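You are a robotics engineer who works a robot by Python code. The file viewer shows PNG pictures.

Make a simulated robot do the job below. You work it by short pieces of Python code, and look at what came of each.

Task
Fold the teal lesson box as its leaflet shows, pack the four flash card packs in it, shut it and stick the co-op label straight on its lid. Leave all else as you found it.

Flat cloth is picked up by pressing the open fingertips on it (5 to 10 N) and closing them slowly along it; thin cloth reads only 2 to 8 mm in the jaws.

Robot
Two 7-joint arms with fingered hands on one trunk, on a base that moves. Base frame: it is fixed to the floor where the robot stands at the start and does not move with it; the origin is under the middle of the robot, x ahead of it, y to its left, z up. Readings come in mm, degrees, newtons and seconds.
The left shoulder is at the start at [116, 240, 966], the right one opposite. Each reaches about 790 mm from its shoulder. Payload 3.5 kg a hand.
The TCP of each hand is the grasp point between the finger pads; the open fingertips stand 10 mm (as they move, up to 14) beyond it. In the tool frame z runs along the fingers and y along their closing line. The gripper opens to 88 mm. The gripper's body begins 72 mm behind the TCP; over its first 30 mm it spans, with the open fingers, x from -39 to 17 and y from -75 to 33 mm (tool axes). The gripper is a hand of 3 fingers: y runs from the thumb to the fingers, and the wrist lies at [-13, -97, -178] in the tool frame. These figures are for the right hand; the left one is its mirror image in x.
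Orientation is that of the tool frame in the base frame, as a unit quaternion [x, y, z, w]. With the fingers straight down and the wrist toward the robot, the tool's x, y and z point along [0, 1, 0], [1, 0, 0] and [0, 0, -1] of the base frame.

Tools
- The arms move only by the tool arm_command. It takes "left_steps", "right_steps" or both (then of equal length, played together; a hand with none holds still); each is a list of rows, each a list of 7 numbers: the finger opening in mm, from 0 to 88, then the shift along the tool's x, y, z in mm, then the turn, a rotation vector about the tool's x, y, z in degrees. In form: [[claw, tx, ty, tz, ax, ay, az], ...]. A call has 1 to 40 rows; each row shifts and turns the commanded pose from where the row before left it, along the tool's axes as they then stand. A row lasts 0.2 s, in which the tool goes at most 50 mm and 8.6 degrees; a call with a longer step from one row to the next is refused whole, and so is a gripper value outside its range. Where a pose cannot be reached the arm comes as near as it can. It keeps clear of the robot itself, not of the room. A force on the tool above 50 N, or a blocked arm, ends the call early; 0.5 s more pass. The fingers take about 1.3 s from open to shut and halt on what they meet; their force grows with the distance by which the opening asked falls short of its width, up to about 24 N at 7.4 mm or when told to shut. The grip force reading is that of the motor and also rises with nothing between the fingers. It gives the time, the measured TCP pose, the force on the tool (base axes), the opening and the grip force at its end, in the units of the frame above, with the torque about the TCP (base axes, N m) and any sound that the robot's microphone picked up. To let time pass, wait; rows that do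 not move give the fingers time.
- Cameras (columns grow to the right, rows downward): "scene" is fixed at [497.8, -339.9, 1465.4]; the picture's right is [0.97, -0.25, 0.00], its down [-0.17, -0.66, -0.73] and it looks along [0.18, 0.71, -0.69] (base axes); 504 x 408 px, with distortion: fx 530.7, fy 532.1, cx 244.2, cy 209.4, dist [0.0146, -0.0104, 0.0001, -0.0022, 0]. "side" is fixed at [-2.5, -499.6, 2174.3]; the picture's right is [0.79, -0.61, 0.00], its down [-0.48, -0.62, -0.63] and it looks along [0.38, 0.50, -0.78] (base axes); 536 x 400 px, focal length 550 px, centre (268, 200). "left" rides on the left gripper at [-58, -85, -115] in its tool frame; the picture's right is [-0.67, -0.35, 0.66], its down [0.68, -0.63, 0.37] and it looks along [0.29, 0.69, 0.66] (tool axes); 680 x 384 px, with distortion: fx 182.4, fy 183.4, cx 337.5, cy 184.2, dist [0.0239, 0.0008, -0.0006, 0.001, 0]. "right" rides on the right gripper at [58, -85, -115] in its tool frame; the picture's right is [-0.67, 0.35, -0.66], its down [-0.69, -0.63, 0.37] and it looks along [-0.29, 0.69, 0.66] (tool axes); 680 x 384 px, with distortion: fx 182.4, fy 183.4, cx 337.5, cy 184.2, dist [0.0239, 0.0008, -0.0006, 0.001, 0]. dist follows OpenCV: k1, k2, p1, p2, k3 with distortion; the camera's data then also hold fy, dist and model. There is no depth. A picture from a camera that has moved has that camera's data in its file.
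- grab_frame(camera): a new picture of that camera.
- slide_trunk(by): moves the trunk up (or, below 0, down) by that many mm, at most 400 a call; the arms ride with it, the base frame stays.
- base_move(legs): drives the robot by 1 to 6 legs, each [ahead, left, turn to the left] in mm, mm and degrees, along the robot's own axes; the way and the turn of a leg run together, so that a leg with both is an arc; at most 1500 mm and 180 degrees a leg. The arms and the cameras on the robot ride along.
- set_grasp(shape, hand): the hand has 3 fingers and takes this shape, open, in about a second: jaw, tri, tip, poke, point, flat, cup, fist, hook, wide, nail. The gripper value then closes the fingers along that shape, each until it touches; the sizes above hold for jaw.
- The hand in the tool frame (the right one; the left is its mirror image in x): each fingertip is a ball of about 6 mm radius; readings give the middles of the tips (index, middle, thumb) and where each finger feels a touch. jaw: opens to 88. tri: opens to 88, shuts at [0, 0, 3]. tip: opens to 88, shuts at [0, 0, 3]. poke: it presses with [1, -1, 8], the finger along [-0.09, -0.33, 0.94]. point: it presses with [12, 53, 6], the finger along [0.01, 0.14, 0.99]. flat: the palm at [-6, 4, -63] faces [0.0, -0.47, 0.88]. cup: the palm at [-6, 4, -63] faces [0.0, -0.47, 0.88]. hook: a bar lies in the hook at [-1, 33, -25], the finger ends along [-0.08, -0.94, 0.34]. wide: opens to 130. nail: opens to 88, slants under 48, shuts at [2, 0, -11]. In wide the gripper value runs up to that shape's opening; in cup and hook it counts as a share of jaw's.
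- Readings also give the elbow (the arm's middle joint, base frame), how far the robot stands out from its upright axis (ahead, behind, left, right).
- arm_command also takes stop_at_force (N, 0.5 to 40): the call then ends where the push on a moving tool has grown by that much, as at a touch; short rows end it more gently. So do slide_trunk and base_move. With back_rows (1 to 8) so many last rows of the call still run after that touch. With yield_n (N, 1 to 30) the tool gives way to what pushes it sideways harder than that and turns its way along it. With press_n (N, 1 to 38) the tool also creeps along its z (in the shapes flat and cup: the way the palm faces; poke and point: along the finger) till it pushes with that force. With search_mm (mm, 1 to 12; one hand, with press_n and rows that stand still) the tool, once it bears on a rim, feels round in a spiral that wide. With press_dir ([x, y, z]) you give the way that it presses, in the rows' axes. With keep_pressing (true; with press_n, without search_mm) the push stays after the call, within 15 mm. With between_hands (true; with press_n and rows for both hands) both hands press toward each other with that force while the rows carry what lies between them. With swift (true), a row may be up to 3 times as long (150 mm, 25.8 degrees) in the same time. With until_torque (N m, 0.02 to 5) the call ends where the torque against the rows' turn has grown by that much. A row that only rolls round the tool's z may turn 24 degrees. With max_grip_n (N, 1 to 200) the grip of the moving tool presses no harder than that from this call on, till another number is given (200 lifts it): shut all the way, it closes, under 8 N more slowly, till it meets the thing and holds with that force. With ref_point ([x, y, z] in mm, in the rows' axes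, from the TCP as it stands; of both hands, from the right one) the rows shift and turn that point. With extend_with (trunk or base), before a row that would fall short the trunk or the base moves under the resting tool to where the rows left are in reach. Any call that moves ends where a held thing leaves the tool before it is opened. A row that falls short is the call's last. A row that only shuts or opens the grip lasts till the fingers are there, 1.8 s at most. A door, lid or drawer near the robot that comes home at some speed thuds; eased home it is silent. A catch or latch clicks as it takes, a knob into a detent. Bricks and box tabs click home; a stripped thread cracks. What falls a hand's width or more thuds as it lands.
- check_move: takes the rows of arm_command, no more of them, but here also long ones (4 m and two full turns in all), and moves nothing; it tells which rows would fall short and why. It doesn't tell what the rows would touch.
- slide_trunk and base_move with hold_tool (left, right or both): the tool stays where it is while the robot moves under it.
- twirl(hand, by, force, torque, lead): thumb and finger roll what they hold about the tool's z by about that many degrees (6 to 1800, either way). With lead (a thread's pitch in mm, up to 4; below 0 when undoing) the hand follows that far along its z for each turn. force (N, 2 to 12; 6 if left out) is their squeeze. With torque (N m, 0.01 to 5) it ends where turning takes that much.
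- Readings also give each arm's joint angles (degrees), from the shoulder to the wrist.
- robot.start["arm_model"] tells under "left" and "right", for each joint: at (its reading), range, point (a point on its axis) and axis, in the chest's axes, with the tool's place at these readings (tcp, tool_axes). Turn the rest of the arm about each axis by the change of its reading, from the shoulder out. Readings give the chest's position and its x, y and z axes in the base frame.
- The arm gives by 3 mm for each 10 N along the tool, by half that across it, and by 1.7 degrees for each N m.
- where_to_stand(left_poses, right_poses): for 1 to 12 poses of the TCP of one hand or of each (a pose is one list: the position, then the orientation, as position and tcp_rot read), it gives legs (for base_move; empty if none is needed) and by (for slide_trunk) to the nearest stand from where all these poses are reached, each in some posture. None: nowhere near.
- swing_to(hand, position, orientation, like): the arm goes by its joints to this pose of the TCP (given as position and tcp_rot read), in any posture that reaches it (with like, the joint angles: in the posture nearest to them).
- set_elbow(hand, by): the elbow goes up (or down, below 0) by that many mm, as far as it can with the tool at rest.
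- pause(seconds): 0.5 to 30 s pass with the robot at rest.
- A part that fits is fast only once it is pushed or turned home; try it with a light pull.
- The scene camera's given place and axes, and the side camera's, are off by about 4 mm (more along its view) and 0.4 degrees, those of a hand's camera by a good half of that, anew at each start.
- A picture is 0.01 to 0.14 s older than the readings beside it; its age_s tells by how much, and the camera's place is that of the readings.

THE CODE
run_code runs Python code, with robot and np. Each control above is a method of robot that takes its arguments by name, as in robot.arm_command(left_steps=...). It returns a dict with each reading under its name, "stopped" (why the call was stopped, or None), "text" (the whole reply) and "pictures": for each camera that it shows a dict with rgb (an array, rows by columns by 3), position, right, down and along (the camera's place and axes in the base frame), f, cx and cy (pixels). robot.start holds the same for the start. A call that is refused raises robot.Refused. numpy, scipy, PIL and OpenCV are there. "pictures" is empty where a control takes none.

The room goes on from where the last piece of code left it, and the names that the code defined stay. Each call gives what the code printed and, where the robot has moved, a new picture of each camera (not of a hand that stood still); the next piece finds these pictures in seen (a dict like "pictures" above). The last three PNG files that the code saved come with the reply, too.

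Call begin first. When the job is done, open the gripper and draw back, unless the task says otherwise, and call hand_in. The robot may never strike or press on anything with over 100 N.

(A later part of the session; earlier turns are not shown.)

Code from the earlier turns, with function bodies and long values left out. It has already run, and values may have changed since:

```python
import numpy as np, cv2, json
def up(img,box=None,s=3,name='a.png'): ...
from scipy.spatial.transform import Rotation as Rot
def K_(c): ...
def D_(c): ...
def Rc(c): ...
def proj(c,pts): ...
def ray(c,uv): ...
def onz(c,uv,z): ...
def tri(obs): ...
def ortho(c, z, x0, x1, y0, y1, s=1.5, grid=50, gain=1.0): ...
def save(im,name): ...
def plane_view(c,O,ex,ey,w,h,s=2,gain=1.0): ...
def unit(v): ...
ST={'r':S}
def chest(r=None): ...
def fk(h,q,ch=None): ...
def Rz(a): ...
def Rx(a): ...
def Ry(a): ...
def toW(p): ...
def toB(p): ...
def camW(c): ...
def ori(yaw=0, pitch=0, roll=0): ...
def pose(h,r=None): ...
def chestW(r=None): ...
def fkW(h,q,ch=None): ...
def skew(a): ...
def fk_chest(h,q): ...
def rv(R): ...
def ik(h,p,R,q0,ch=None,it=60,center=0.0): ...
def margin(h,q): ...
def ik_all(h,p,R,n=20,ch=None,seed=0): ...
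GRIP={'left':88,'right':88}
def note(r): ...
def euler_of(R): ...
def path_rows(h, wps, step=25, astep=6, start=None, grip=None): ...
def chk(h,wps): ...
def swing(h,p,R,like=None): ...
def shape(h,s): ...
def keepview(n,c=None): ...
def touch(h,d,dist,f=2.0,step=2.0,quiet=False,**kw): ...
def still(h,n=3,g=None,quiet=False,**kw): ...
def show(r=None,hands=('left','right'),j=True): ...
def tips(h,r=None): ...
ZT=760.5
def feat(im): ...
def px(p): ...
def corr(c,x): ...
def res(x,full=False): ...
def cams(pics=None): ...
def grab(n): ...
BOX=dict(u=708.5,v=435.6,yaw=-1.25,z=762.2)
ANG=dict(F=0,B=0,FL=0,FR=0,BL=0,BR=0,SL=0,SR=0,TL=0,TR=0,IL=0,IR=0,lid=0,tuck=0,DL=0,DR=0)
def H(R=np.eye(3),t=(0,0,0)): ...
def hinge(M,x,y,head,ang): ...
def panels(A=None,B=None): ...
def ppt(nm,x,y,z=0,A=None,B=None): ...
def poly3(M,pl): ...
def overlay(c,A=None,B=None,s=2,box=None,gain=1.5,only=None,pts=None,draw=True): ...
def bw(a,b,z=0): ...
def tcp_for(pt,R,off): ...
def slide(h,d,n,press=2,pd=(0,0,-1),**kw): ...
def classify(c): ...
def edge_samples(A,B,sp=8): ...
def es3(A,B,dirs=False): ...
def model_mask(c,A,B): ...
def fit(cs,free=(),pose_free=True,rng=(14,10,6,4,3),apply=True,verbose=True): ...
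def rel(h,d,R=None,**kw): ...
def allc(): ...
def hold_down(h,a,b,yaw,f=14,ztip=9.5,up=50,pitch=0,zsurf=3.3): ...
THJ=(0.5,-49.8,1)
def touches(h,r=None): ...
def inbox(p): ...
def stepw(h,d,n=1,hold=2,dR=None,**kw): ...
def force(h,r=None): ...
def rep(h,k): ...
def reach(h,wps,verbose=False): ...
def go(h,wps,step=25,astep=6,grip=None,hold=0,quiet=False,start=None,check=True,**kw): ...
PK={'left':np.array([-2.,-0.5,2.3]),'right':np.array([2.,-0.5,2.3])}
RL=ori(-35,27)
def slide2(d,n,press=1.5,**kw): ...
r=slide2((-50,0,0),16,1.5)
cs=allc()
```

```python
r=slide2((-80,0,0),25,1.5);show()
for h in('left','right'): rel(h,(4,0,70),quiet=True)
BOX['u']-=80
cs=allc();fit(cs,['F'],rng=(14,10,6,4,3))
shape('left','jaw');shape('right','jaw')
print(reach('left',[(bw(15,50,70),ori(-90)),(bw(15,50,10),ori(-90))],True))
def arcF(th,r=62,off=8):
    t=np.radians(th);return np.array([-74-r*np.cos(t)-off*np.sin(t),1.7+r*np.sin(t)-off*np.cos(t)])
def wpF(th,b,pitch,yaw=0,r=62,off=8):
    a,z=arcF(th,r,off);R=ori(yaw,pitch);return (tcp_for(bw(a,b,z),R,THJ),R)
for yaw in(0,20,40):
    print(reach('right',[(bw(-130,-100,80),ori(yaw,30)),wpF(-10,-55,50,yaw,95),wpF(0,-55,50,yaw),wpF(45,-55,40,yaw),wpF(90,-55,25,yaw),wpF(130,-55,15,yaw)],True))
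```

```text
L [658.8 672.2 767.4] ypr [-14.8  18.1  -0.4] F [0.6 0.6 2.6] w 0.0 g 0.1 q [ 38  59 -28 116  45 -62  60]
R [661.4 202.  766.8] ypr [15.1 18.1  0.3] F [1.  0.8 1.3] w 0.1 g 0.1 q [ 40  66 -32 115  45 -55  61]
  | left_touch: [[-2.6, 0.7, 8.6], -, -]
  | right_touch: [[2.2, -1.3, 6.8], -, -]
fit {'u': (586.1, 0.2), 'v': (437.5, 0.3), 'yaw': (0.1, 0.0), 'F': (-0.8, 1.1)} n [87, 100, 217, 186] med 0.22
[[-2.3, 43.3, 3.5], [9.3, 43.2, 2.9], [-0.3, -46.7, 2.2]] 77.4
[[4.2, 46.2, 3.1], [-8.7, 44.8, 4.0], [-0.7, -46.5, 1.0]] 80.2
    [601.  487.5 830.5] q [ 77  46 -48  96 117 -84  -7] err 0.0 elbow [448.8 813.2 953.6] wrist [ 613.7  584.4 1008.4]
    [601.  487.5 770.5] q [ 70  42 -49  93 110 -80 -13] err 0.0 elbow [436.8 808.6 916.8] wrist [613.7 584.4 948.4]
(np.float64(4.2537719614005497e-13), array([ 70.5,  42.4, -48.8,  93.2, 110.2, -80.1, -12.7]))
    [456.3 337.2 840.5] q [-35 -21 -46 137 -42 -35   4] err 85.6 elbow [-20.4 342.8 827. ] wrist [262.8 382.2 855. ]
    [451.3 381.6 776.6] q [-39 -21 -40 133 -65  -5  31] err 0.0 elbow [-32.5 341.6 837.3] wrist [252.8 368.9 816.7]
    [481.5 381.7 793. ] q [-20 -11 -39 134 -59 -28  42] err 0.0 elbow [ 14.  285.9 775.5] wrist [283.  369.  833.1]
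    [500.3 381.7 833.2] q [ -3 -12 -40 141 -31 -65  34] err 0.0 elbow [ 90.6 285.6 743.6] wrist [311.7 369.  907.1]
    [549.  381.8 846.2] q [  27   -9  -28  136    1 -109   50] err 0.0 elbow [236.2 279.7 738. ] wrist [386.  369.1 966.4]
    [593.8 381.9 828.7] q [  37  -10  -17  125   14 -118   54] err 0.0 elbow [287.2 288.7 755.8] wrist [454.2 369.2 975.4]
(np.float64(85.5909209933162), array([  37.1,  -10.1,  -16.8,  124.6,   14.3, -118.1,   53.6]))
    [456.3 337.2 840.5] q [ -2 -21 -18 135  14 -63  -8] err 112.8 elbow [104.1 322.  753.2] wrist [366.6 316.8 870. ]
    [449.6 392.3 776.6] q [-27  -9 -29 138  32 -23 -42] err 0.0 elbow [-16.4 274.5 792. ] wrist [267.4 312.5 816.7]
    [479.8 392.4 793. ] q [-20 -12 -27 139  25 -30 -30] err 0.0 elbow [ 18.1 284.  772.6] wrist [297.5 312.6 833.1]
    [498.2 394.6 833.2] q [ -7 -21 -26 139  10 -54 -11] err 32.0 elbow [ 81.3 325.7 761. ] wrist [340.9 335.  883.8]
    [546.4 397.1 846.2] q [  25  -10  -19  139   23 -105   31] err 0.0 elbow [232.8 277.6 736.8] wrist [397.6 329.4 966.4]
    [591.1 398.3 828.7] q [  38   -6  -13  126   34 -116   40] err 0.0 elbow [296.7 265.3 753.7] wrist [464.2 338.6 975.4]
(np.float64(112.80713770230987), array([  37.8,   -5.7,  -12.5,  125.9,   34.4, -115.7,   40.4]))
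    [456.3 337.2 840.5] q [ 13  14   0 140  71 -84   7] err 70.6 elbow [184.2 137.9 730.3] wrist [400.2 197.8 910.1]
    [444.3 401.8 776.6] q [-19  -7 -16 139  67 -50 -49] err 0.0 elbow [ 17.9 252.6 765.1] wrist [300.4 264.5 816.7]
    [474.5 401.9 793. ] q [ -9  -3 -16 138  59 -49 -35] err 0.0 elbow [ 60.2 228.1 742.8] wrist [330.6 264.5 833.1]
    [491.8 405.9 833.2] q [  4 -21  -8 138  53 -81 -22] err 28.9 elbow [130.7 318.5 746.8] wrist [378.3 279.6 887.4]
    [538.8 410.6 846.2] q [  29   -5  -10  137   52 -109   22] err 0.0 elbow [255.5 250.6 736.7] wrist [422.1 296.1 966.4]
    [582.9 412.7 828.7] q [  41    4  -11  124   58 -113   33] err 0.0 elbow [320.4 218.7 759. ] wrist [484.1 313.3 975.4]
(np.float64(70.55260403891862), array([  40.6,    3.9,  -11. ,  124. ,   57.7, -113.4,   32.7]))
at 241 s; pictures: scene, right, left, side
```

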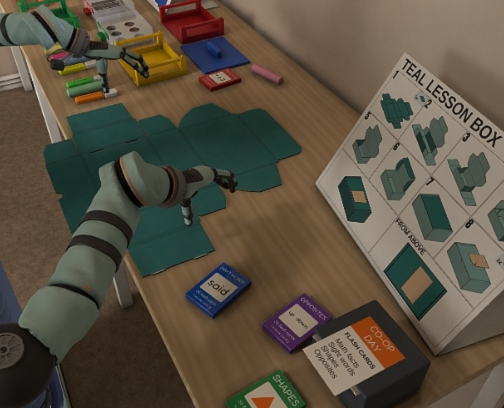

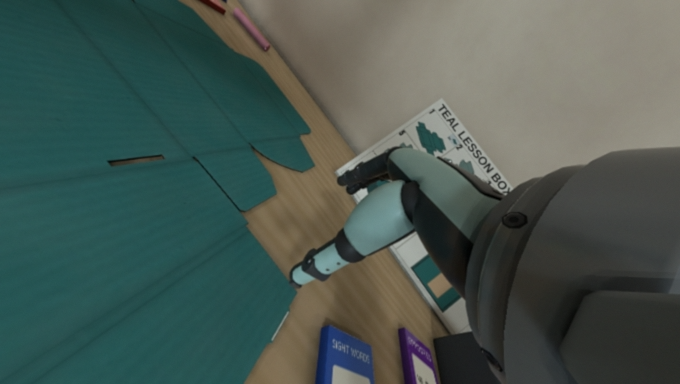

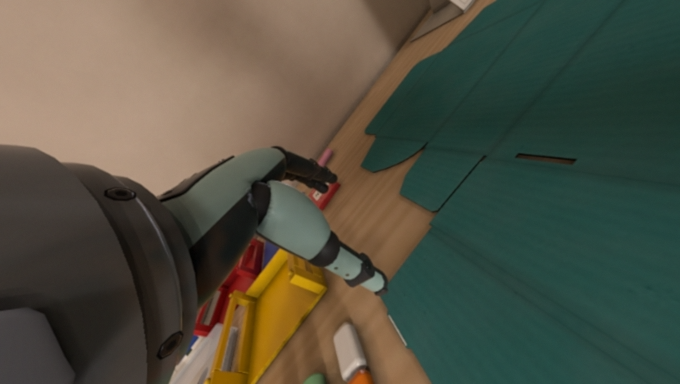

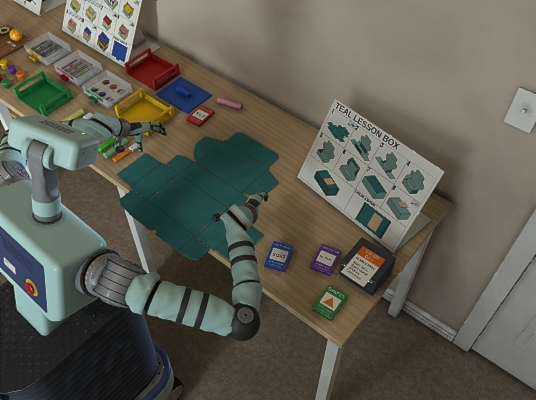

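```python
r=note(robot.slide_trunk(by=70));r=note(robot.base_move(legs=[[-60,0,0]]));print(chestW()[0]);show()
print(reach('left',[(bw(15,50,70),ori(-80)),(bw(15,50,10),ori(-80))],True))
yaw=15
W_=[(bw(-130,-150,100),ori(yaw,40)),wpF(-10,-55,50,yaw,95),wpF(0,-55,50,yaw),wpF(45,-55,40,yaw),wpF(90,-55,25,yaw),wpF(130,-55,15,yaw)]
print(reach('right',W_,True));chk('right',W_)
```

```text
[  39.1  448.4 1113.8]
L [603.3 672.4 906.2] ypr [-14.7  17.9  -0.4] F [-0.1  0.3  0.3] w 86.2 g 0.0 q [ 44  58 -29 112  56 -68  57]
R [606.1 202.8 906.3] ypr [15.1 18.2  0.1] F [-0.3  0.4 -0.4] w 87.1 g 0.0 q [ 44  63 -31 110  57 -62  55]
    [601.  487.5 830.5] q [ 70  31 -49  67 108 -77 -21] err 0.0 elbow [ 366.   756.3 1003.1] wrist [ 596.7  585.1 1008.4]
    [601.  487.5 770.5] q [ 66  26 -47  60 104 -73 -29] err 0.0 elbow [355.4 739.2 972.9] wrist [596.7 585.1 948.4]
(np.float64(8.072766180619937e-12), array([ 65.7,  26. , -47. ,  59.5, 103.6, -73.3, -29.5]))
    [456.4 287.2 860.5] q [  8  45 -30 138  -4 -56  70] err 0.0 elbow [ 99.2   7.5 879.9] wrist [277.6 226.1 934.5]
    [450.4 389.7 776.6] q [  1  18 -40 115 -56 -35  82] err 0.0 elbow [ 51.9 129.9 815.1] wrist [261.9 326.1 816.7]
    [480.6 389.8 793. ] q [  7  19 -38 114 -47 -37  76] err 0.0 elbow [ 83.6 129.2 814.3] wrist [292.1 326.1 833.1]
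    [499.1 391.4 833.2] q [ 17  21 -37 122 -11 -59  61] err 0.0 elbow [140.1 123.2 822.3] wrist [320.3 330.4 907.1]
    [547.6 393.4 846.2] q [ 32  18 -31 115  19 -80  56] err 0.0 elbow [218.4 147.2 843.1] wrist [393.4 338.9 966.4]
    [592.3 394.3 828.7] q [ 42  16 -28 101  31 -84  54] err 0.0 elbow [266.3 162.9 869.1] wrist [460.7 345.9 975.4]
(np.float64(7.731540852509763e-13), array([ 41.5,  16.5, -28. , 100.7,  30.7, -84.3,  54. ]))
every row is in reach
right fingertips at the last pose, as now bent (base frame): [[535.0, 533.0, 838.0], [545.0, 522.0, 839.0], [454.0, 486.0, 815.0]]
at 246 s; pictures: scene, right, left, side
```

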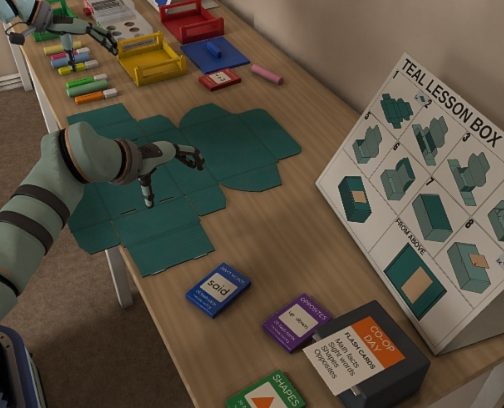

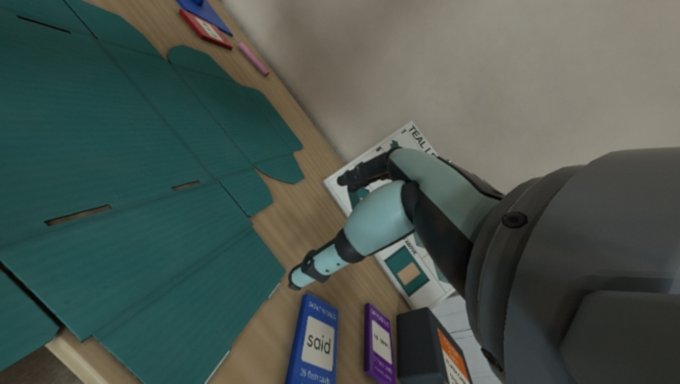

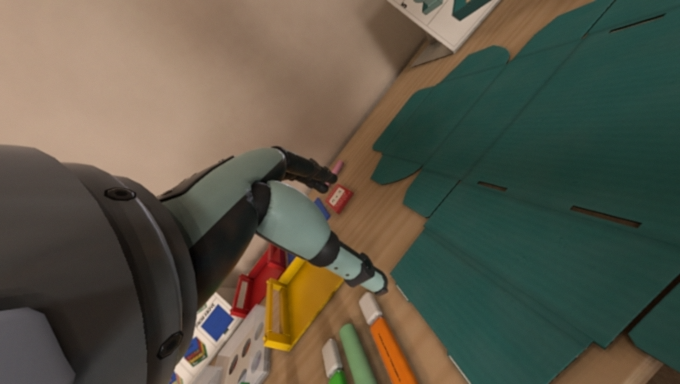

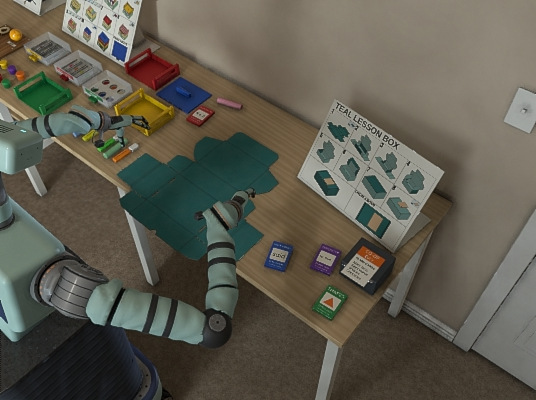

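```python
go('left',[(bw(10,70,110),ori(-85))],quiet=True)
hold_down('left',10,52,-85,14,pitch=1)
bF=-68
go('right',[(bw(-130,-150,110),ori(15,40)),wpF(20,bF,50,10,115),wpF(-8,bF,50,10,98),wpF(-6,bF,50,10,62)],quiet=True);rep('right',2)
save(overlay(grab('right'),s=2),'a.png')
for th in [0,5,10,15,20,30,45]:
    go('right',[wpF(th,bF,50-th*.22,10)],step=4,hold=3,quiet=True);print(th,end=' ');rep('right',2)
print(force('left'))
```

```text
L [594.7 488.9 770.6] ypr [-84.6   1.8   0.2] F [ 0.6  1.3 11.3] w 80.4 g 0.1 q [ 65  27 -46  61 107 -75 -34]
  | left_touch: [-, [8.2, 53.0, 8.7], [-0.3, -50.0, 5.7]]
tip [-140.6  -68.7  -14.7] tcp [-106.3  -63.2   26.4] F [-5.2 -1.  -0.7] w 81.7 touch [-145.7  -70.5    0.4] 
0 tip [-133.   -68.5   -6.9] tcp [-102.2  -63.3   31.9] F [-3.1 -1.9 -1. ] w 81.6 touch [-138.   -67.7    6.9] 
5 tip [-135.7  -65.7   -0.3] tcp [-105.5  -62.    37.3] F [-0.5 -0.5 -2.1] w 78.9 touch [-139.6  -67.    10.6] 
10 tip [-133.1  -68.1    5.9] tcp [-103.4  -63.3   41.3] F [-1.1  0.4 -2.6] w 77.2 touch [-137.   -68.1   15. ] 
15 tip [-134.5  -68.3   13.6] tcp [-103.8  -62.9   48.8] F [-0.6  0.  -3.5] w 76.8 touch [-135.8  -67.6   22.3] 
20 tip [-134.2  -66.9   16.3] tcp [-100.1  -62.3   51.1] F [-1.7 -0.8 -2.9] w 78.1 touch [-133.9  -68.3   23.7] 
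30 tip [-131.2  -67.9   26.3] tcp [-97.2 -62.3  59.5] F [-1.1 -0.1 -3.8] w 77.2 touch [-131.   -68.4   32.3] 
45 tip [-121.   -67.6   41.5] tcp [-85.1 -61.7  72.6] F [-1.3 -0.2 -3.5] w 77.0 touch [-120.1  -67.9   47.7] 
[ 2.2 -0.5 13.6]
at 270 s; pictures: scene, right, left, side, a.png
```

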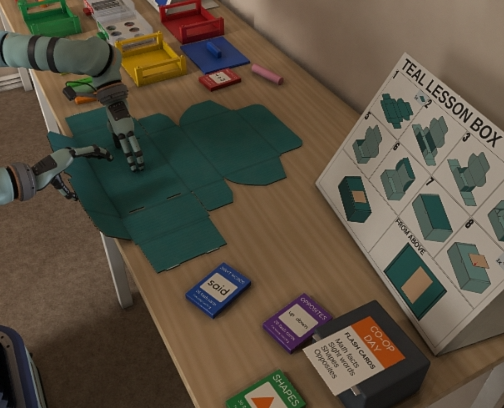

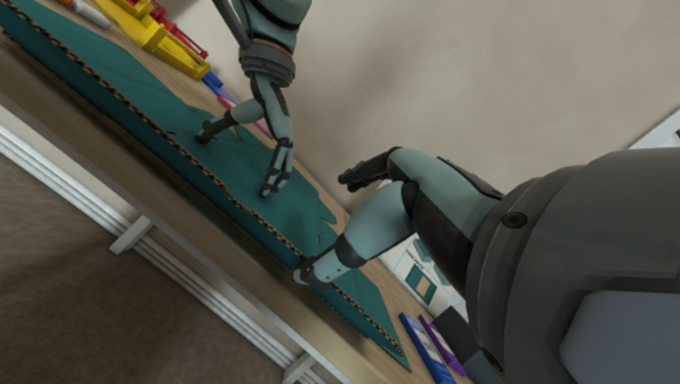

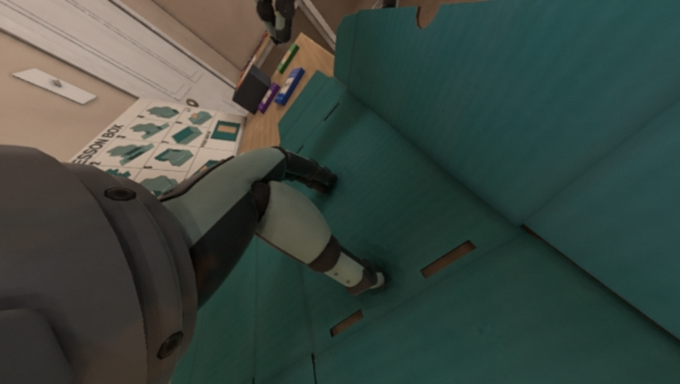

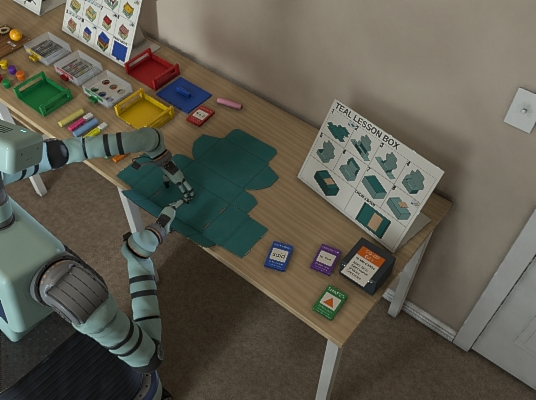

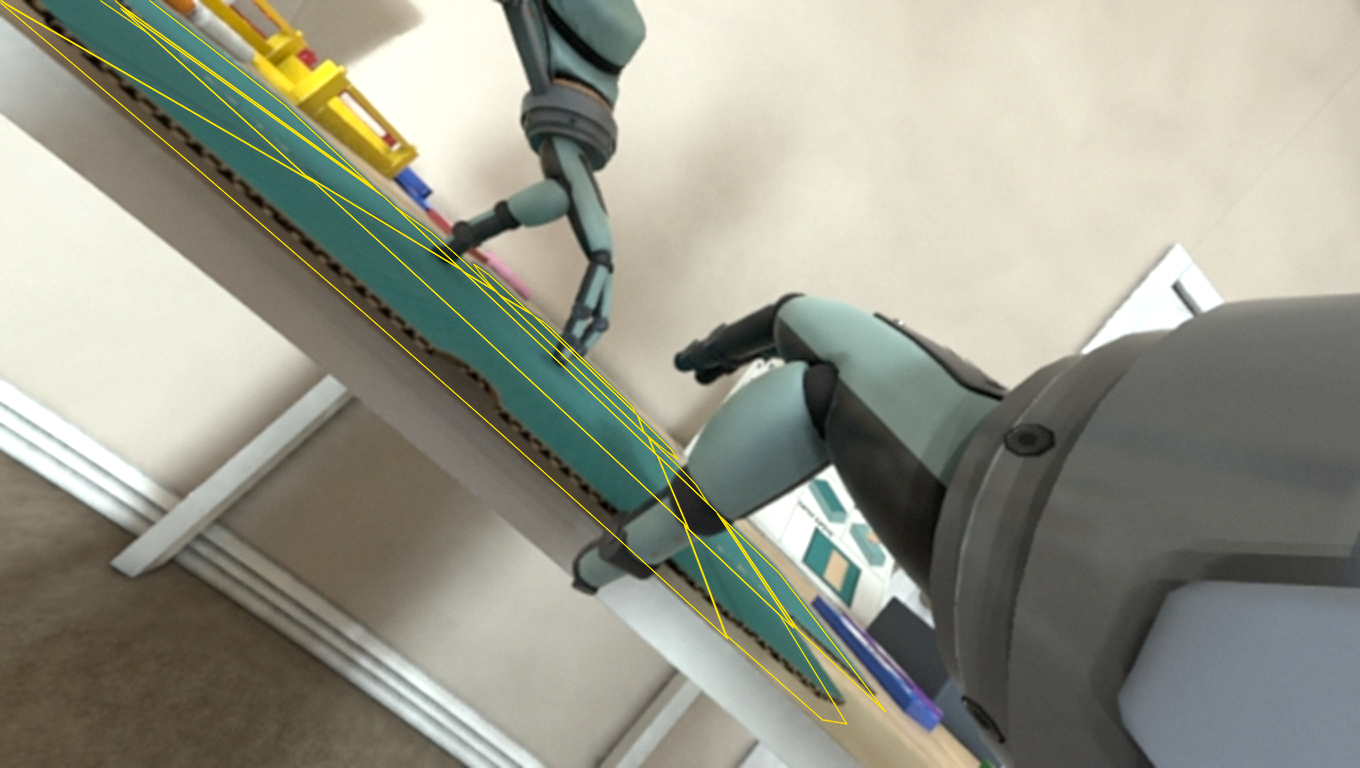

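```python
BOX['u']+=10;ANG['F']=40
cs=allc();fit(cs,['F'],rng=(20,14,10,6,4,3))
save(overlay(cs[1],s=2),'a.png');save(overlay(cs[2],s=3,box=(20,60,340,300)),'b.png');rep('right',2)
```

```text
fit {'u': (596.2, 0.2), 'v': (437.8, 0.3), 'yaw': (3.3, 0.1), 'F': (39.6, 0.3)} n [57, 138, 208, 197] med 0.25
tip [-134.6  -60.5   41.5] tcp [-98.4 -56.6  72.6] F [-1.3 -0.2 -3.5] w 77.0 touch [-133.7  -60.9   47.7]
at 272 s; pictures: a.png, b.png
```

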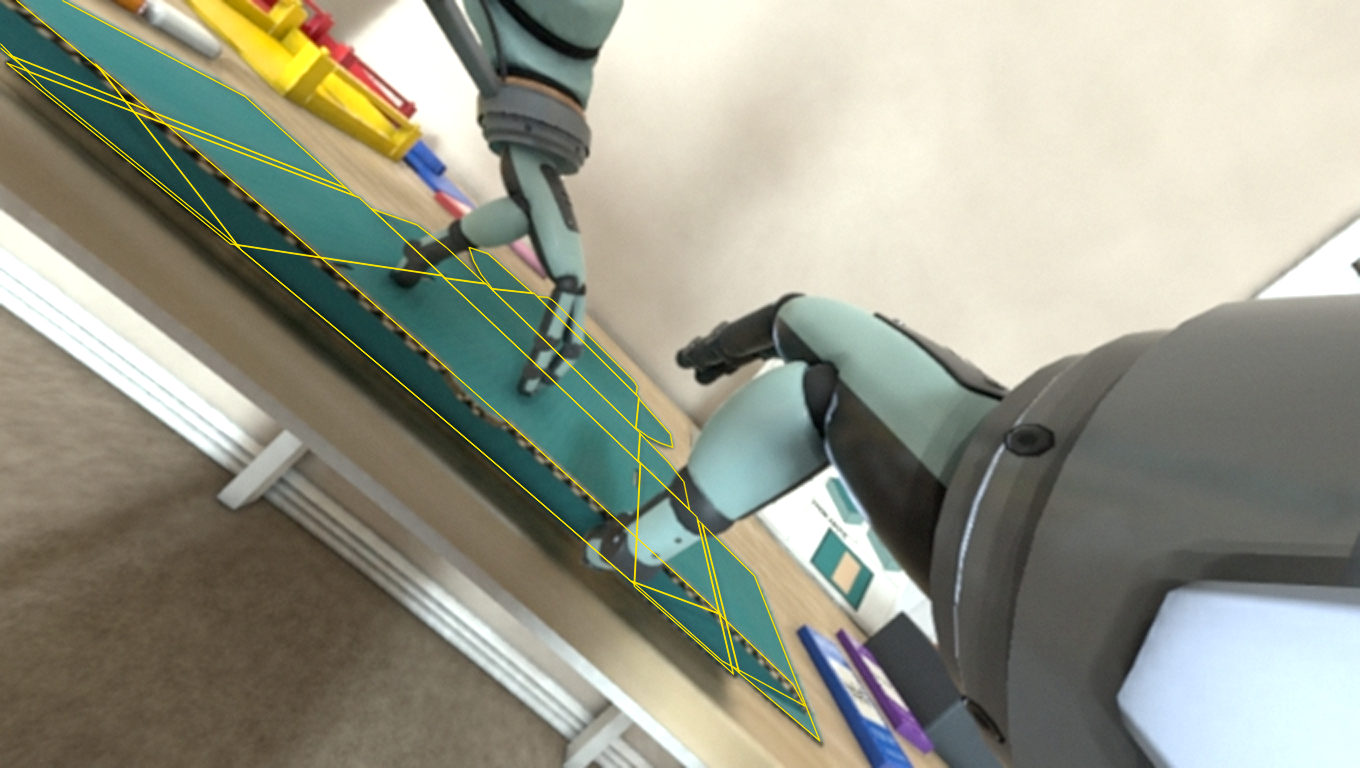

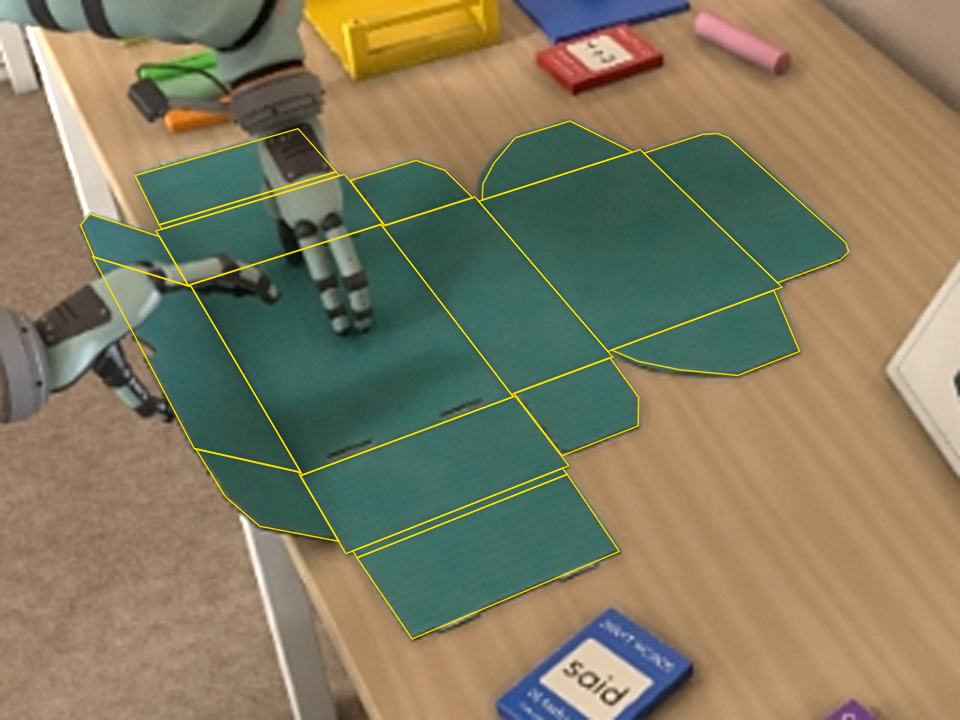

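```python
def press(h,f,n=4,quiet=True):
    p,R=pose(h);return still(h,n,press_n=f,press_dir=[float(x) for x in R.T@np.array([0,0,-1.])],keep_pressing=True,quiet=quiet)
press('left',20,quiet=False)
bF=-60
def pf(th): return np.interp(th,[0,45,90,130],[50,42,35,25])
for th in [50,60,70,80,90]:
    go('right',[wpF(th,bF,pf(th),8,66)],step=5,hold=3,quiet=True);print(th,end=' ');rep('right',2)
ANG['F']=88;cs=allc();fit(cs,['F'])
go('right',[wpF(t,bF,pf(t),8,66) for t in (75,60,45)],step=8,hold=3,quiet=True);rep('right',2)
ANG['F']=65;cs=allc();fit(cs,['F'],rng=(20,14,10,6,4,3))
save(overlay(cs[2],s=3,box=(20,60,340,300)),'b.png')
```

```text
L [596.  488.4 770.4] ypr [-84.8   1.7   0.2] F [ 2.   0.6 18.9] w 75.9 g 0.1 q [ 65  26 -46  60 107 -75 -35]
  | left_touch: [-, [7.8, 52.4, 8.6], [-3.9, -52.0, 7.0]]
  | right_touch: [-, -, [-0.1, -42.3, -2.6]]
50 tip [-124.6  -61.5   50.1] tcp [-88.5 -58.4  82.3] F [-3.2 -0.8 -1.4] w 76.9 touch [-122.1  -61.2   53.9] 
60 tip [-114.2  -60.4   56.8] tcp [-77.1 -57.4  87.9] F [-3.9 -1.1 -0.3] w 78.3 touch [-111.1  -60.1   58.9] 
70 tip [-101.9  -60.2   61.3] tcp [-64.  -56.7  91.4] F [-3.3 -0.9 -1.1] w 78.1 touch [-99.  -60.6  62.6] 
80 tip [-92.9 -59.3  68.1] tcp [-54.3 -57.9  96.6] F [-3.2  0.  -2.6] w 76.8 touch [-88.7 -60.7  68.1] 
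90 tip [-82.3 -60.2  69.8] tcp [-43.1 -57.3  97.1] F [-3.   0.2 -1.5] w 76.8 touch [-79.5 -60.3  70.2] 
fit {'u': (596.2, 0.3), 'v': (437.7, 0.3), 'yaw': (3.3, 0.1), 'F': (90.1, 0.3)} n [37, 101, 174, 179] med 0.29
tip [-124.8  -61.3   41. ] tcp [-88.1 -58.1  75. ] F [0.1 0.2 0.1] w 87.0 touch None 
fit {'u': (596.5, 0.2), 'v': (437.8, 0.3), 'yaw': (3.3, 0.1), 'F': (61.3, 0.2)} n [59, 101, 213, 245] med 0.24
at 289 s; pictures: scene, right, side, b.png
```

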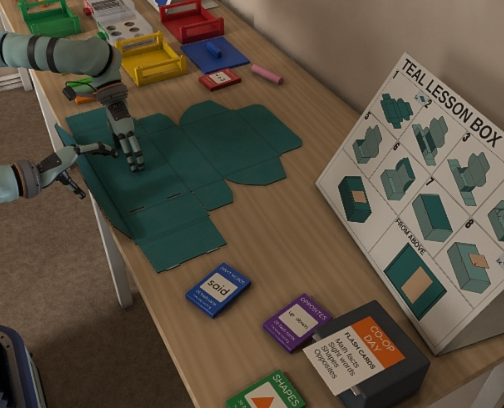

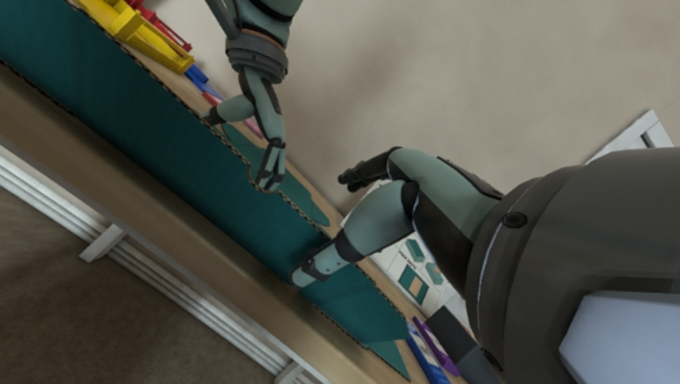

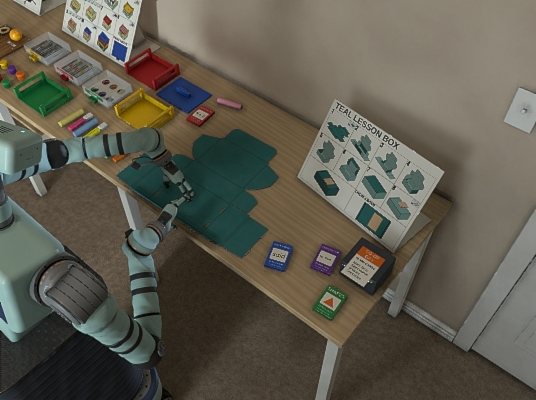

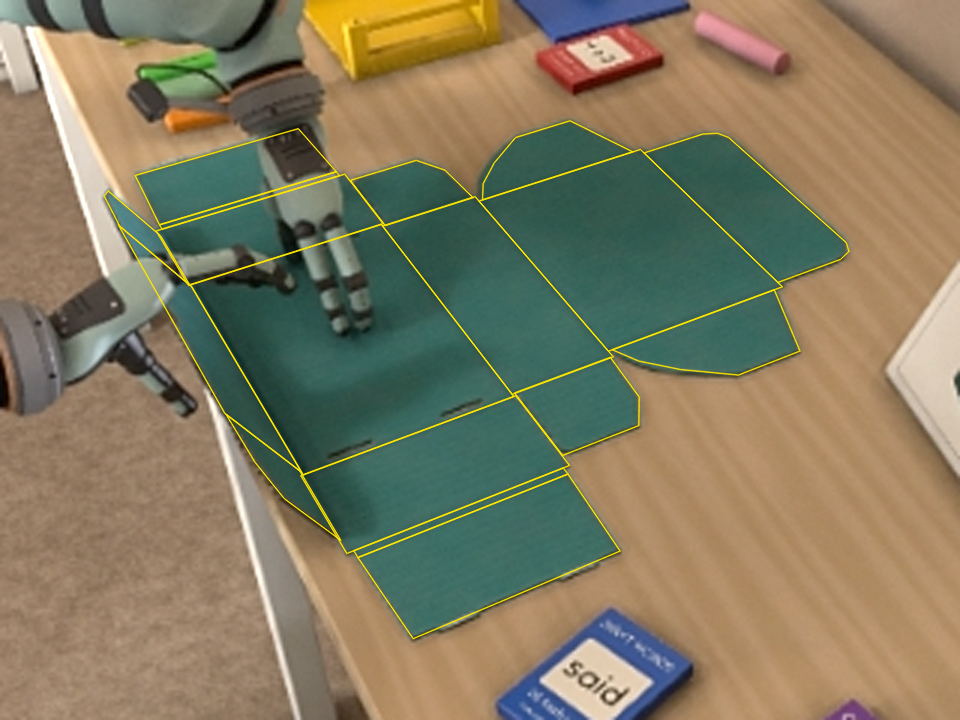

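```python
bF=-66
def foldF(top,back=60):
    go('right',[wpF(t,bF,pf(t),3,66) for t in list(np.arange(back,top,10))+[top]],step=6,hold=4,quiet=True);rep('right',2)
    ANG['F']=top;cs=allc();fit(cs,['F'])
    go('right',[wpF(t,bF,pf(t),3,66) for t in np.linspace(top-10,top-45,4)],step=8,hold=3,quiet=True);rep('right',2)
    ANG['F']=top-29;cs=allc();fit(cs,['F'],rng=(14,10,6,4,3));return cs
cs=foldF(114)
save(overlay(cs[2],s=3,box=(20,60,340,300)),'b.png')
```

```text
tip [-55.  -65.9  66.8] tcp [-11.3 -66.3  91.3] F [-3.7 -0.2 -0.4] w 85.8 touch [-49.7 -65.5  63.4] 
fit {'u': (595.9, 0.1), 'v': (437.6, 0.3), 'yaw': (3.4, 0.1), 'F': (111.5, 0.6)} n [84, 100, 213, 215] med 0.25
tip [-106.9  -66.1   60. ] tcp [-68.3 -66.9  92. ] F [-0.3  0.1 -0.1] w 82.1 touch None 
fit {'u': (596.1, 0.2), 'v': (437.5, 0.3), 'yaw': (3.3, 0.1), 'F': (81.2, 0.3)} n [33, 100, 180, 187] med 0.23
at 301 s; pictures: scene, right, side, b.png
```

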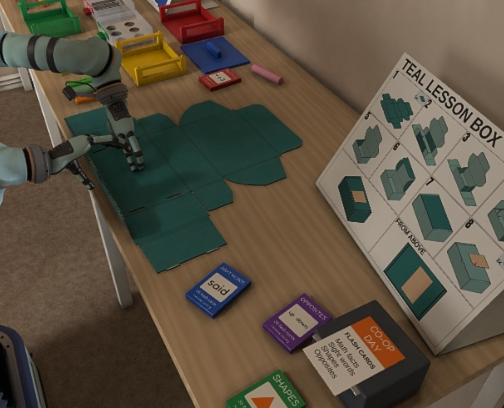

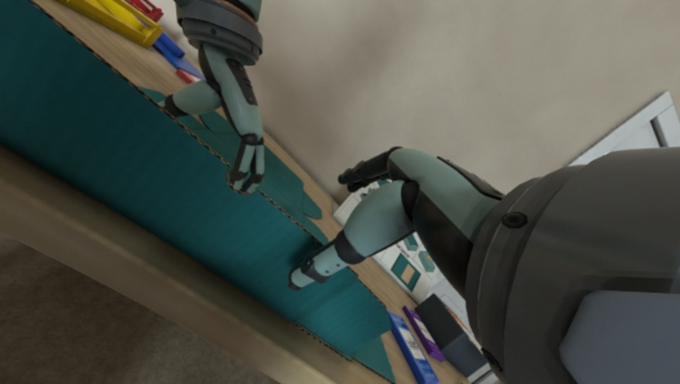

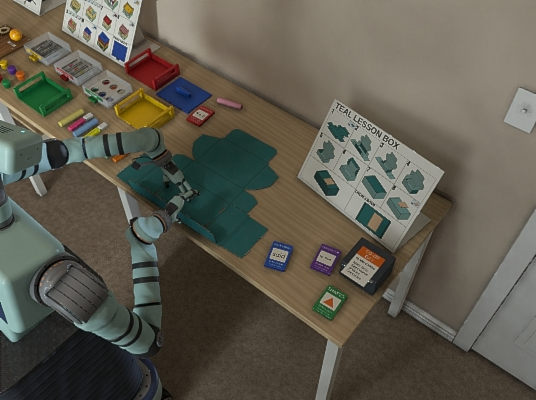

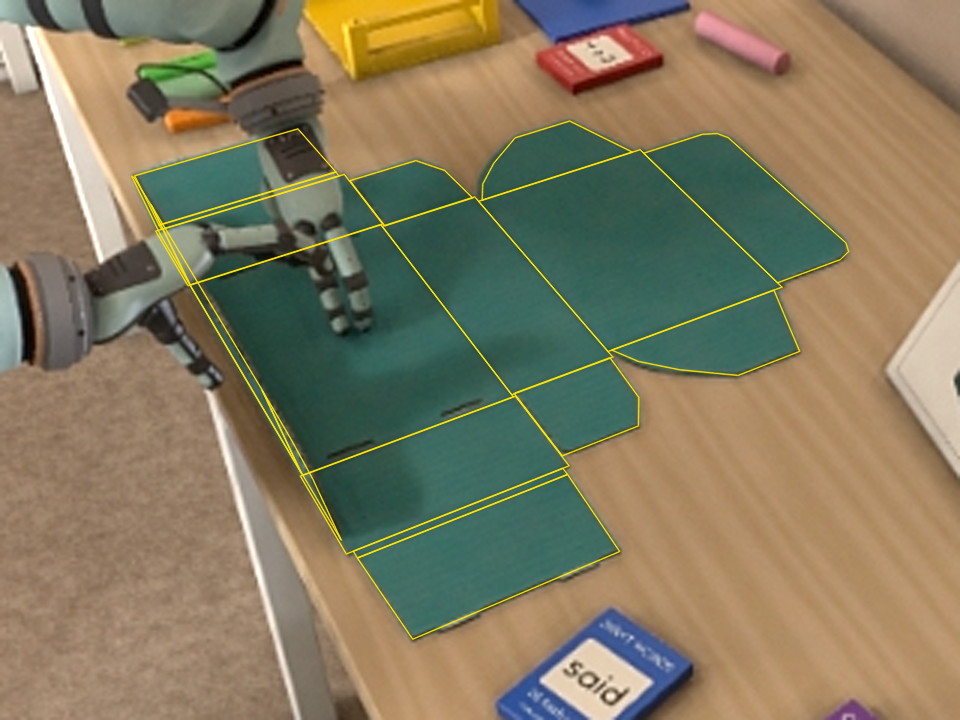

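```python
cs=foldF(122,80)
save(overlay(cs[2],s=3,box=(20,60,340,300)),'b.png')
```

```text
tip [-43.3 -67.7  63.2] tcp [ -1.  -68.3  85.9] F [-3.5  0.2 -0. ] w 77.2 touch [-38.3 -68.3  61. ] 
fit {'u': (595.4, 0.1), 'v': (437.2, 0.3), 'yaw': (3.4, 0.1), 'F': (115.1, 1.3)} n [79, 122, 226, 214] med 0.34
tip [-95.1 -64.9  62.3] tcp [-55.  -64.8  93.9] F [-0.3 -0.3 -0.1] w 82.3 touch None 
fit {'u': (596.3, 0.2), 'v': (437.5, 0.3), 'yaw': (3.4, 0.1), 'F': (94.3, 0.3)} n [30, 90, 182, 192] med 0.29
at 312 s; pictures: scene, right, side, b.png
```

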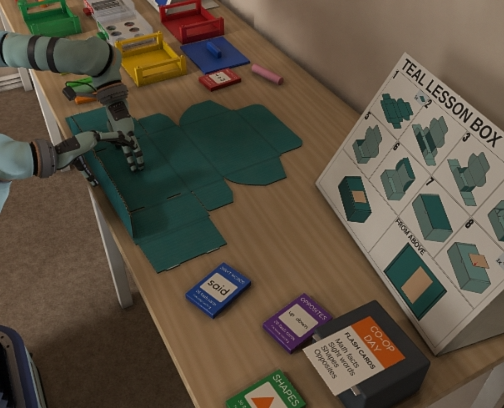

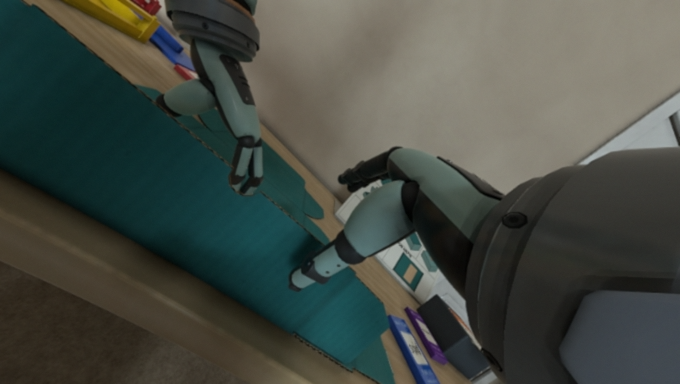

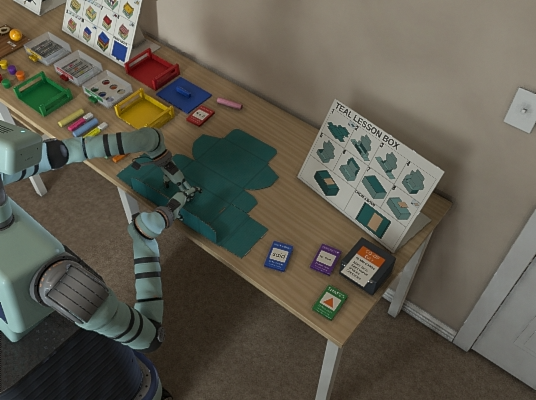

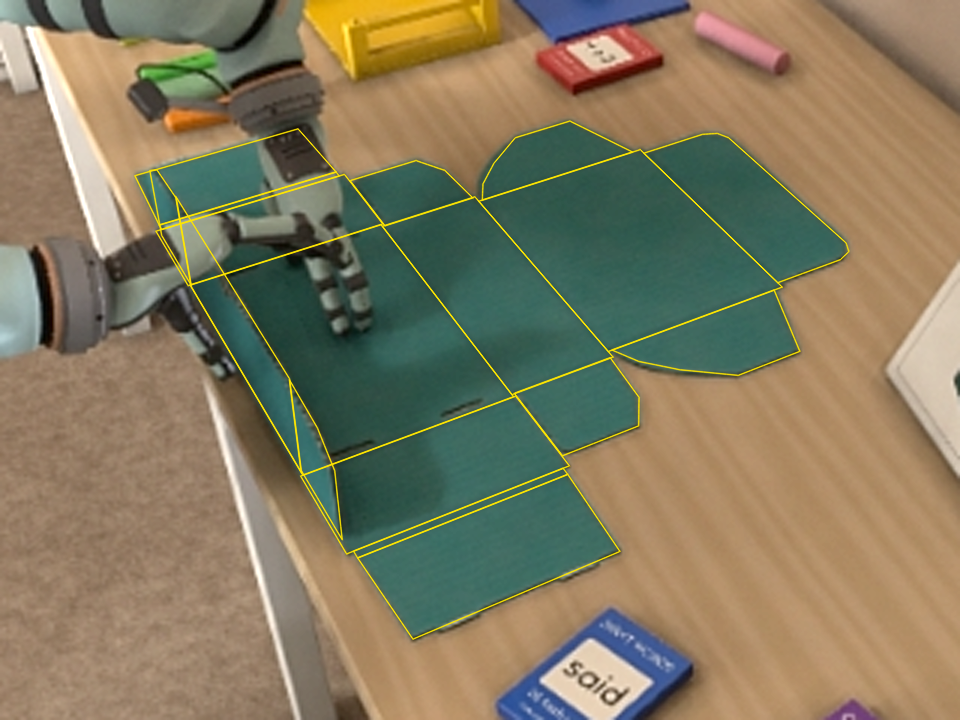

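```python
go('right',[(bw(-100,-75,130),ori(5,30)),(bw(-60,-200,200),ori(40,10))],quiet=True)
rel('left',(0,0,130),quiet=True)
go('left',[(bw(-20,200,200),ori(-60,10))],quiet=True)
r=note(robot.base_move(legs=[[170,0,0]]));print(chestW()[0],toW([*r['robot x, y, heading'][:2],0]));show()
cs=allc();fit(cs,['F','B'])
def frame(z,y):
    z=unit(z);y=unit(np.array(y,float)-z*(z@np.array(y,float)));return np.array([np.cross(y,z),y,z]).T
def RB(): return Rz(BOX['yaw'])
def rot_about(p,R,o,ax,ang):
    Q=Rot.from_rotvec(unit(ax)*np.radians(ang)).as_matrix();return o+Q@(p-o),Q@R
pE=ppt('FL',52,48);print(inbox(pE))
RE=RB()@Ry(ANG['F']-90)@frame((0,-1,-0.27),(1,0,0))
oB=bw(74,0,1.7);axv=RB()@np.array([0,1.,0])
WL=[(pE+axv*80+[0,0,100],RE),(pE+axv*60+[0,0,16],RE),(pE,RE)]+[rot_about(pE,RE,oB,axv,t) for t in(20,40,65)]
print(reach('left',WL,True));chk('left',WL)
WR=[(bw(112,-45,100),ori(90+BOX['yaw'],0,0)),(bw(112,-45,10),ori(90+BOX['yaw'],0,0))]
print(reach('right',WR,True));chk('right',WR)
```

```text
[ 212.2  448.4 1115.5] [182.  449.7   0. ]
L [735.3 636.5 961.4] ypr [-60.    9.9  -0.2] F [ 0.4 -0.5  0.1] w 85.7 g 0.1 q [ 58  64 -32 100 114 -72   0]
R [720.4 234.9 959.7] ypr [40.1  9.9  0. ] F [-0.  -0.1 -1. ] w 82.3 g 0.0 q [  42   39    1  113   94 -108   30]
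fit {'u': (595.7, 0.2), 'v': (437.3, 0.3), 'yaw': (3.2, 0.0), 'F': (93.4, 0.8), 'B': (0.3, 0.1)} n [153, 141, 140, 115] med 0.29
[-71.2 163.5  49.6]
    [510.9 676.4 910.1] q [-25  50  13 134 121 -40  31] err 0.0 elbow [128.7 919.3 954.4] wrist [406.5 845.8 949.9]
    [512.  656.4 826.1] q [-21  36   3 124 116 -47  21] err 0.0 elbow [124.3 863.3 895.7] wrist [407.6 825.8 865.9]
    [515.4 596.5 810.1] q [-18  32  -7 125 100 -40  26] err 0.0 elbow [135.  842.  874.6] wrist [411.  765.9 849.9]
    [540.5 598.  856.9] q [ -7  47  -7 132  87 -47  77] err 0.0 elbow [204.  905.9 905.1] wrist [455.3 768.4 926.7]
    [580.1 600.2 892.2] q [ 10  59 -11 128 101 -59 105] err 0.0 elbow [292.3 939.3 947.1] wrist [523.2 772.3 983.6]
    [642.5 603.7 914. ] q [ 35  64 -26 108 128 -74 120] err 0.0 elbow [388.1 933.7 993.5] wrist [ 628.6  778.2 1016.7]
(np.float64(5.59496347676226e-12), array([ 35.5,  63.5, -25.8, 108.1, 127.6, -74.3, 119.5]))
every row is in reach
left fingertips at the last pose, as now bent (base frame): [[526.0, 726.0, 869.0], [513.0, 726.0, 863.0], [486.0, 718.0, 960.0]]
    [710.1 398.7 860.5] q [  59   27  -29   83  109 -105  -14] err 0.0 elbow [510.3 136.3 952.2] wrist [ 728.2  302.7 1038.4]
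    [710.1 398.7 770.5] q [ 53  22 -31  75  99 -95 -28] err 0.0 elbow [487.7 148.3 918.5] wrist [728.2 302.7 948.4]
(np.float64(5.362597410144533e-13), array([ 52.8,  22.5, -30.5,  74.9,  99.4, -95.4, -28. ]))
every row is in reach
right fingertips at the last pose, as now bent (base frame): [[593.0, 581.0, 769.0], [607.0, 587.0, 769.0], [623.0, 488.0, 771.0]]
at 323 s; pictures: scene, right, left, side
```

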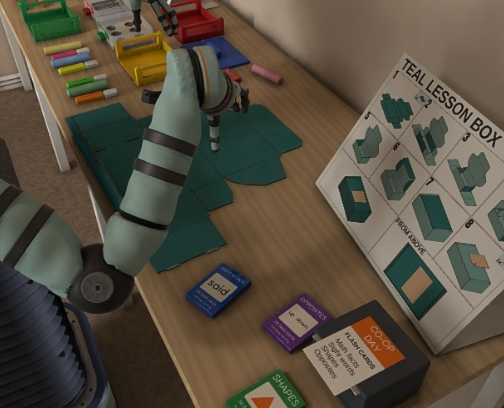

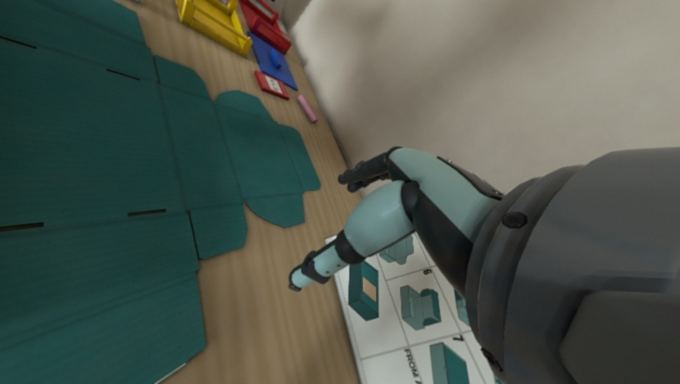

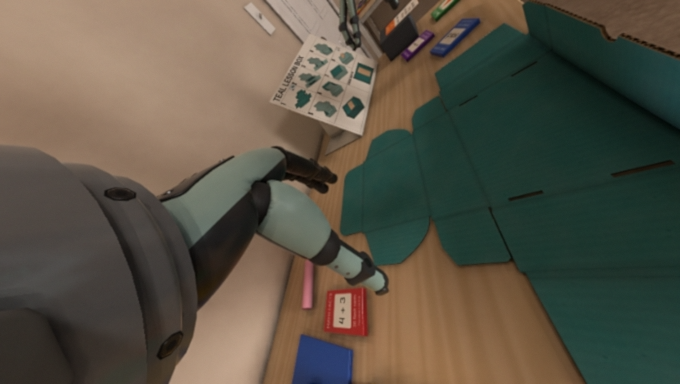

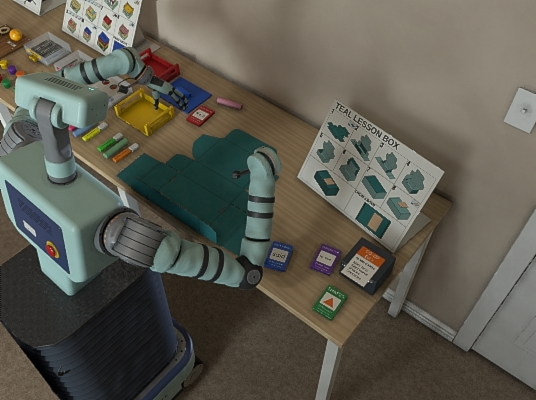

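```python
from scipy.spatial import cKDTree
from matplotlib.path import Path as MPath
_PS={}
for nm,(M,pl) in panels().items():
    pl=np.array(pl,float);lo,hi=pl.min(0),pl.max(0)
    g=np.array(np.meshgrid(np.arange(lo[0],hi[0],6),np.arange(lo[1],hi[1],6))).reshape(2,-1).T;g=g[MPath(pl).contains_points(g)]
    e=np.concatenate([np.linspace(a,b,max(2,int(np.linalg.norm(b-a)/4))) for a,b in zip(pl,np.roll(pl,-1,0))])
    g=np.vstack([g,e]);_PS[nm]=np.c_[g,np.zeros(len(g)),np.ones(len(g))]
def box_cloud(A=None,B=None,T=None):
    pts=[];lab=[]
    for nm,(M,_) in panels(A,B).items():
        if T is not None: M=T@M
        pts.append((_PS[nm]@M.T)[:,:3]);lab+=[nm]*len(_PS[nm])
    return np.vstack(pts),np.array(lab)
def slab(o,e1,e2,n1=12,n2=12):
    a,b=np.meshgrid(np.linspace(0,1,n1),np.linspace(0,1,n2));return np.array(o)+a.reshape(-1,1)*np.array(e1)+b.reshape(-1,1)*np.array(e2)
_bl,_br=np.array([912,234,761.]),np.array([868,-182,761.]);_up=np.array([130,-14,272.])
OBST={'leaflet':slab(_bl,_br-_bl,_up,40,30),'markers':slab((545,745,782),(130,0,0),(0,300,0),14,30),
      'tray':np.vstack([slab((700,760,z),(175,0,0),(0,170,0),18,18) for z in(775,800,815)]),
      'dispenser':np.vstack([slab((690,-190,z),(150,0,0),(0,125,0),15,15) for z in(780,810,850)])}
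def caps(h,q=None,p=None,R=None,tipsT=None):
    s=1 if h=='right' else -1;out=[]
    if q is not None:
        pp,RR,pts,_=fkW(h,q)
        if p is None: p,R=pp,RR
        out+=[('upper',pts[2],pts[3],46),('fore',pts[3],pts[5],42)]
    T=lambda x,y,z:p+R@np.array([s*x,y,z])
    out+=[('wrist',T(-13,-97,-178),T(-13,-64,-134),42),('flange',T(-13,-64,-134),T(-13,-55,-122),36),('palm',T(-4,-35,-100),T(-2,30,-70),19),('cam',T(58,-85,-115),T(62,-95,-125),20),('cam',T(58,-85,-120),T(10,-64,-134),8)]
    tp=np.array(tipsT if tipsT is not None else ST['r'][h+'_fingertips'],float)
    for k in(0,1):
        t=p+R@tp[k];mid=p+R@np.array([tp[k][0],max(tp[k][1]+4,28),-32]);kn=p+R@np.array([tp[k][0],34,-66])
        out+=[('fing',kn,mid,8),('fing',mid,t,6)]
    t=p+R@tp[2];mid=p+R@np.array([tp[2][0],min(tp[2][1]-2,-30),-30]);out+=[('thumb',T(0,-22,-72),mid,12),('thumb',mid,t,7)]
    return out
def cap_pts(cs):
    P_=[];r_=[];l_=[]
    for nm,a,b,r in cs:
        n=max(2,int(np.linalg.norm(b-a)/6));P_.append(np.linspace(a,b,n));r_+=[r]*n;l_+=[nm]*n
    return np.vstack(P_),np.array(r_),np.array(l_)
def clear(h,q=None,p=None,R=None,A=None,B=None,T=None,tipsT=None,other=None,lim=25,box=True):
    P_,r_,l_=cap_pts(caps(h,q,p,R,tipsT));o={}
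    bp,bl=box_cloud(A,B,T) if box else (np.zeros((0,3)),np.array([],str))
    pts=np.vstack([bp]+list(OBST.values()));lab=np.concatenate([bl]+[[k]*len(v) for k,v in OBST.items()])
    d,i=cKDTree(pts).query(P_);d=d-r_-1.5
    for nm in dict.fromkeys(l_):
        m=l_==nm;k=np.argmin(np.where(m,d,1e9))
        if d[k]<lim: o[str(nm)]=(str(lab[i[k]]),int(round(d[k])))
        dt=np.where(P_[:,0]>502,P_[:,2]-ZT,np.hypot(502-P_[:,0],np.maximum(P_[:,2]-ZT,0)))-r_
        if dt[m].min()<min(lim,15): o[nm+'_table']=int(round(dt[m].min()))
    if other is not None:
        Q,rq,lq=cap_pts(other);D=np.linalg.norm(P_[:,None]-Q[None],axis=2)-r_[:,None]-rq[None];k=np.unravel_index(np.argmin(D),D.shape)
        if D[k]<lim+10: o['other']=(str(l_[k[0]]),str(lq[k[1]]),int(round(D[k])))
    return o
def Tabout(o,ax,ang):
    Q=Rot.from_rotvec(unit(ax)*np.radians(ang)).as_matrix();return H(Q,o-Q@o)
pH=bw(114,-45,10);RH=ori(90+BOX['yaw'],0,0)
for m,q,el in ik_all('right',pH,RH,30)[:8]+[(0,)+ik('right',pH,RH,[75,40,-70,75,100,-60,-20])[:1]+(0,)]:
    print(np.round(q),fkW('right',q)[2][3],clear('right',q,A={'B':62},T=Tabout(oB,axv,62)))
for roll in(-15,15):
    R=ori(90+BOX['yaw'],0,roll);q,e=ik('right',pH,R,[75,40,-70,75,100,-60,-20]);print(roll,np.round(q),e,fkW('right',q)[2][[3,5]],clear('right',q,A={'B':62},T=Tabout(oB,axv,62)))
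```

```text
Traceback (most recent call last):
  File "code42", line 3, in <module>
    from matplotlib.path import Path as MPath
ModuleNotFoundError: No module named 'matplotlib'
at 323 s; pictures: none, as the robot has not moved
```

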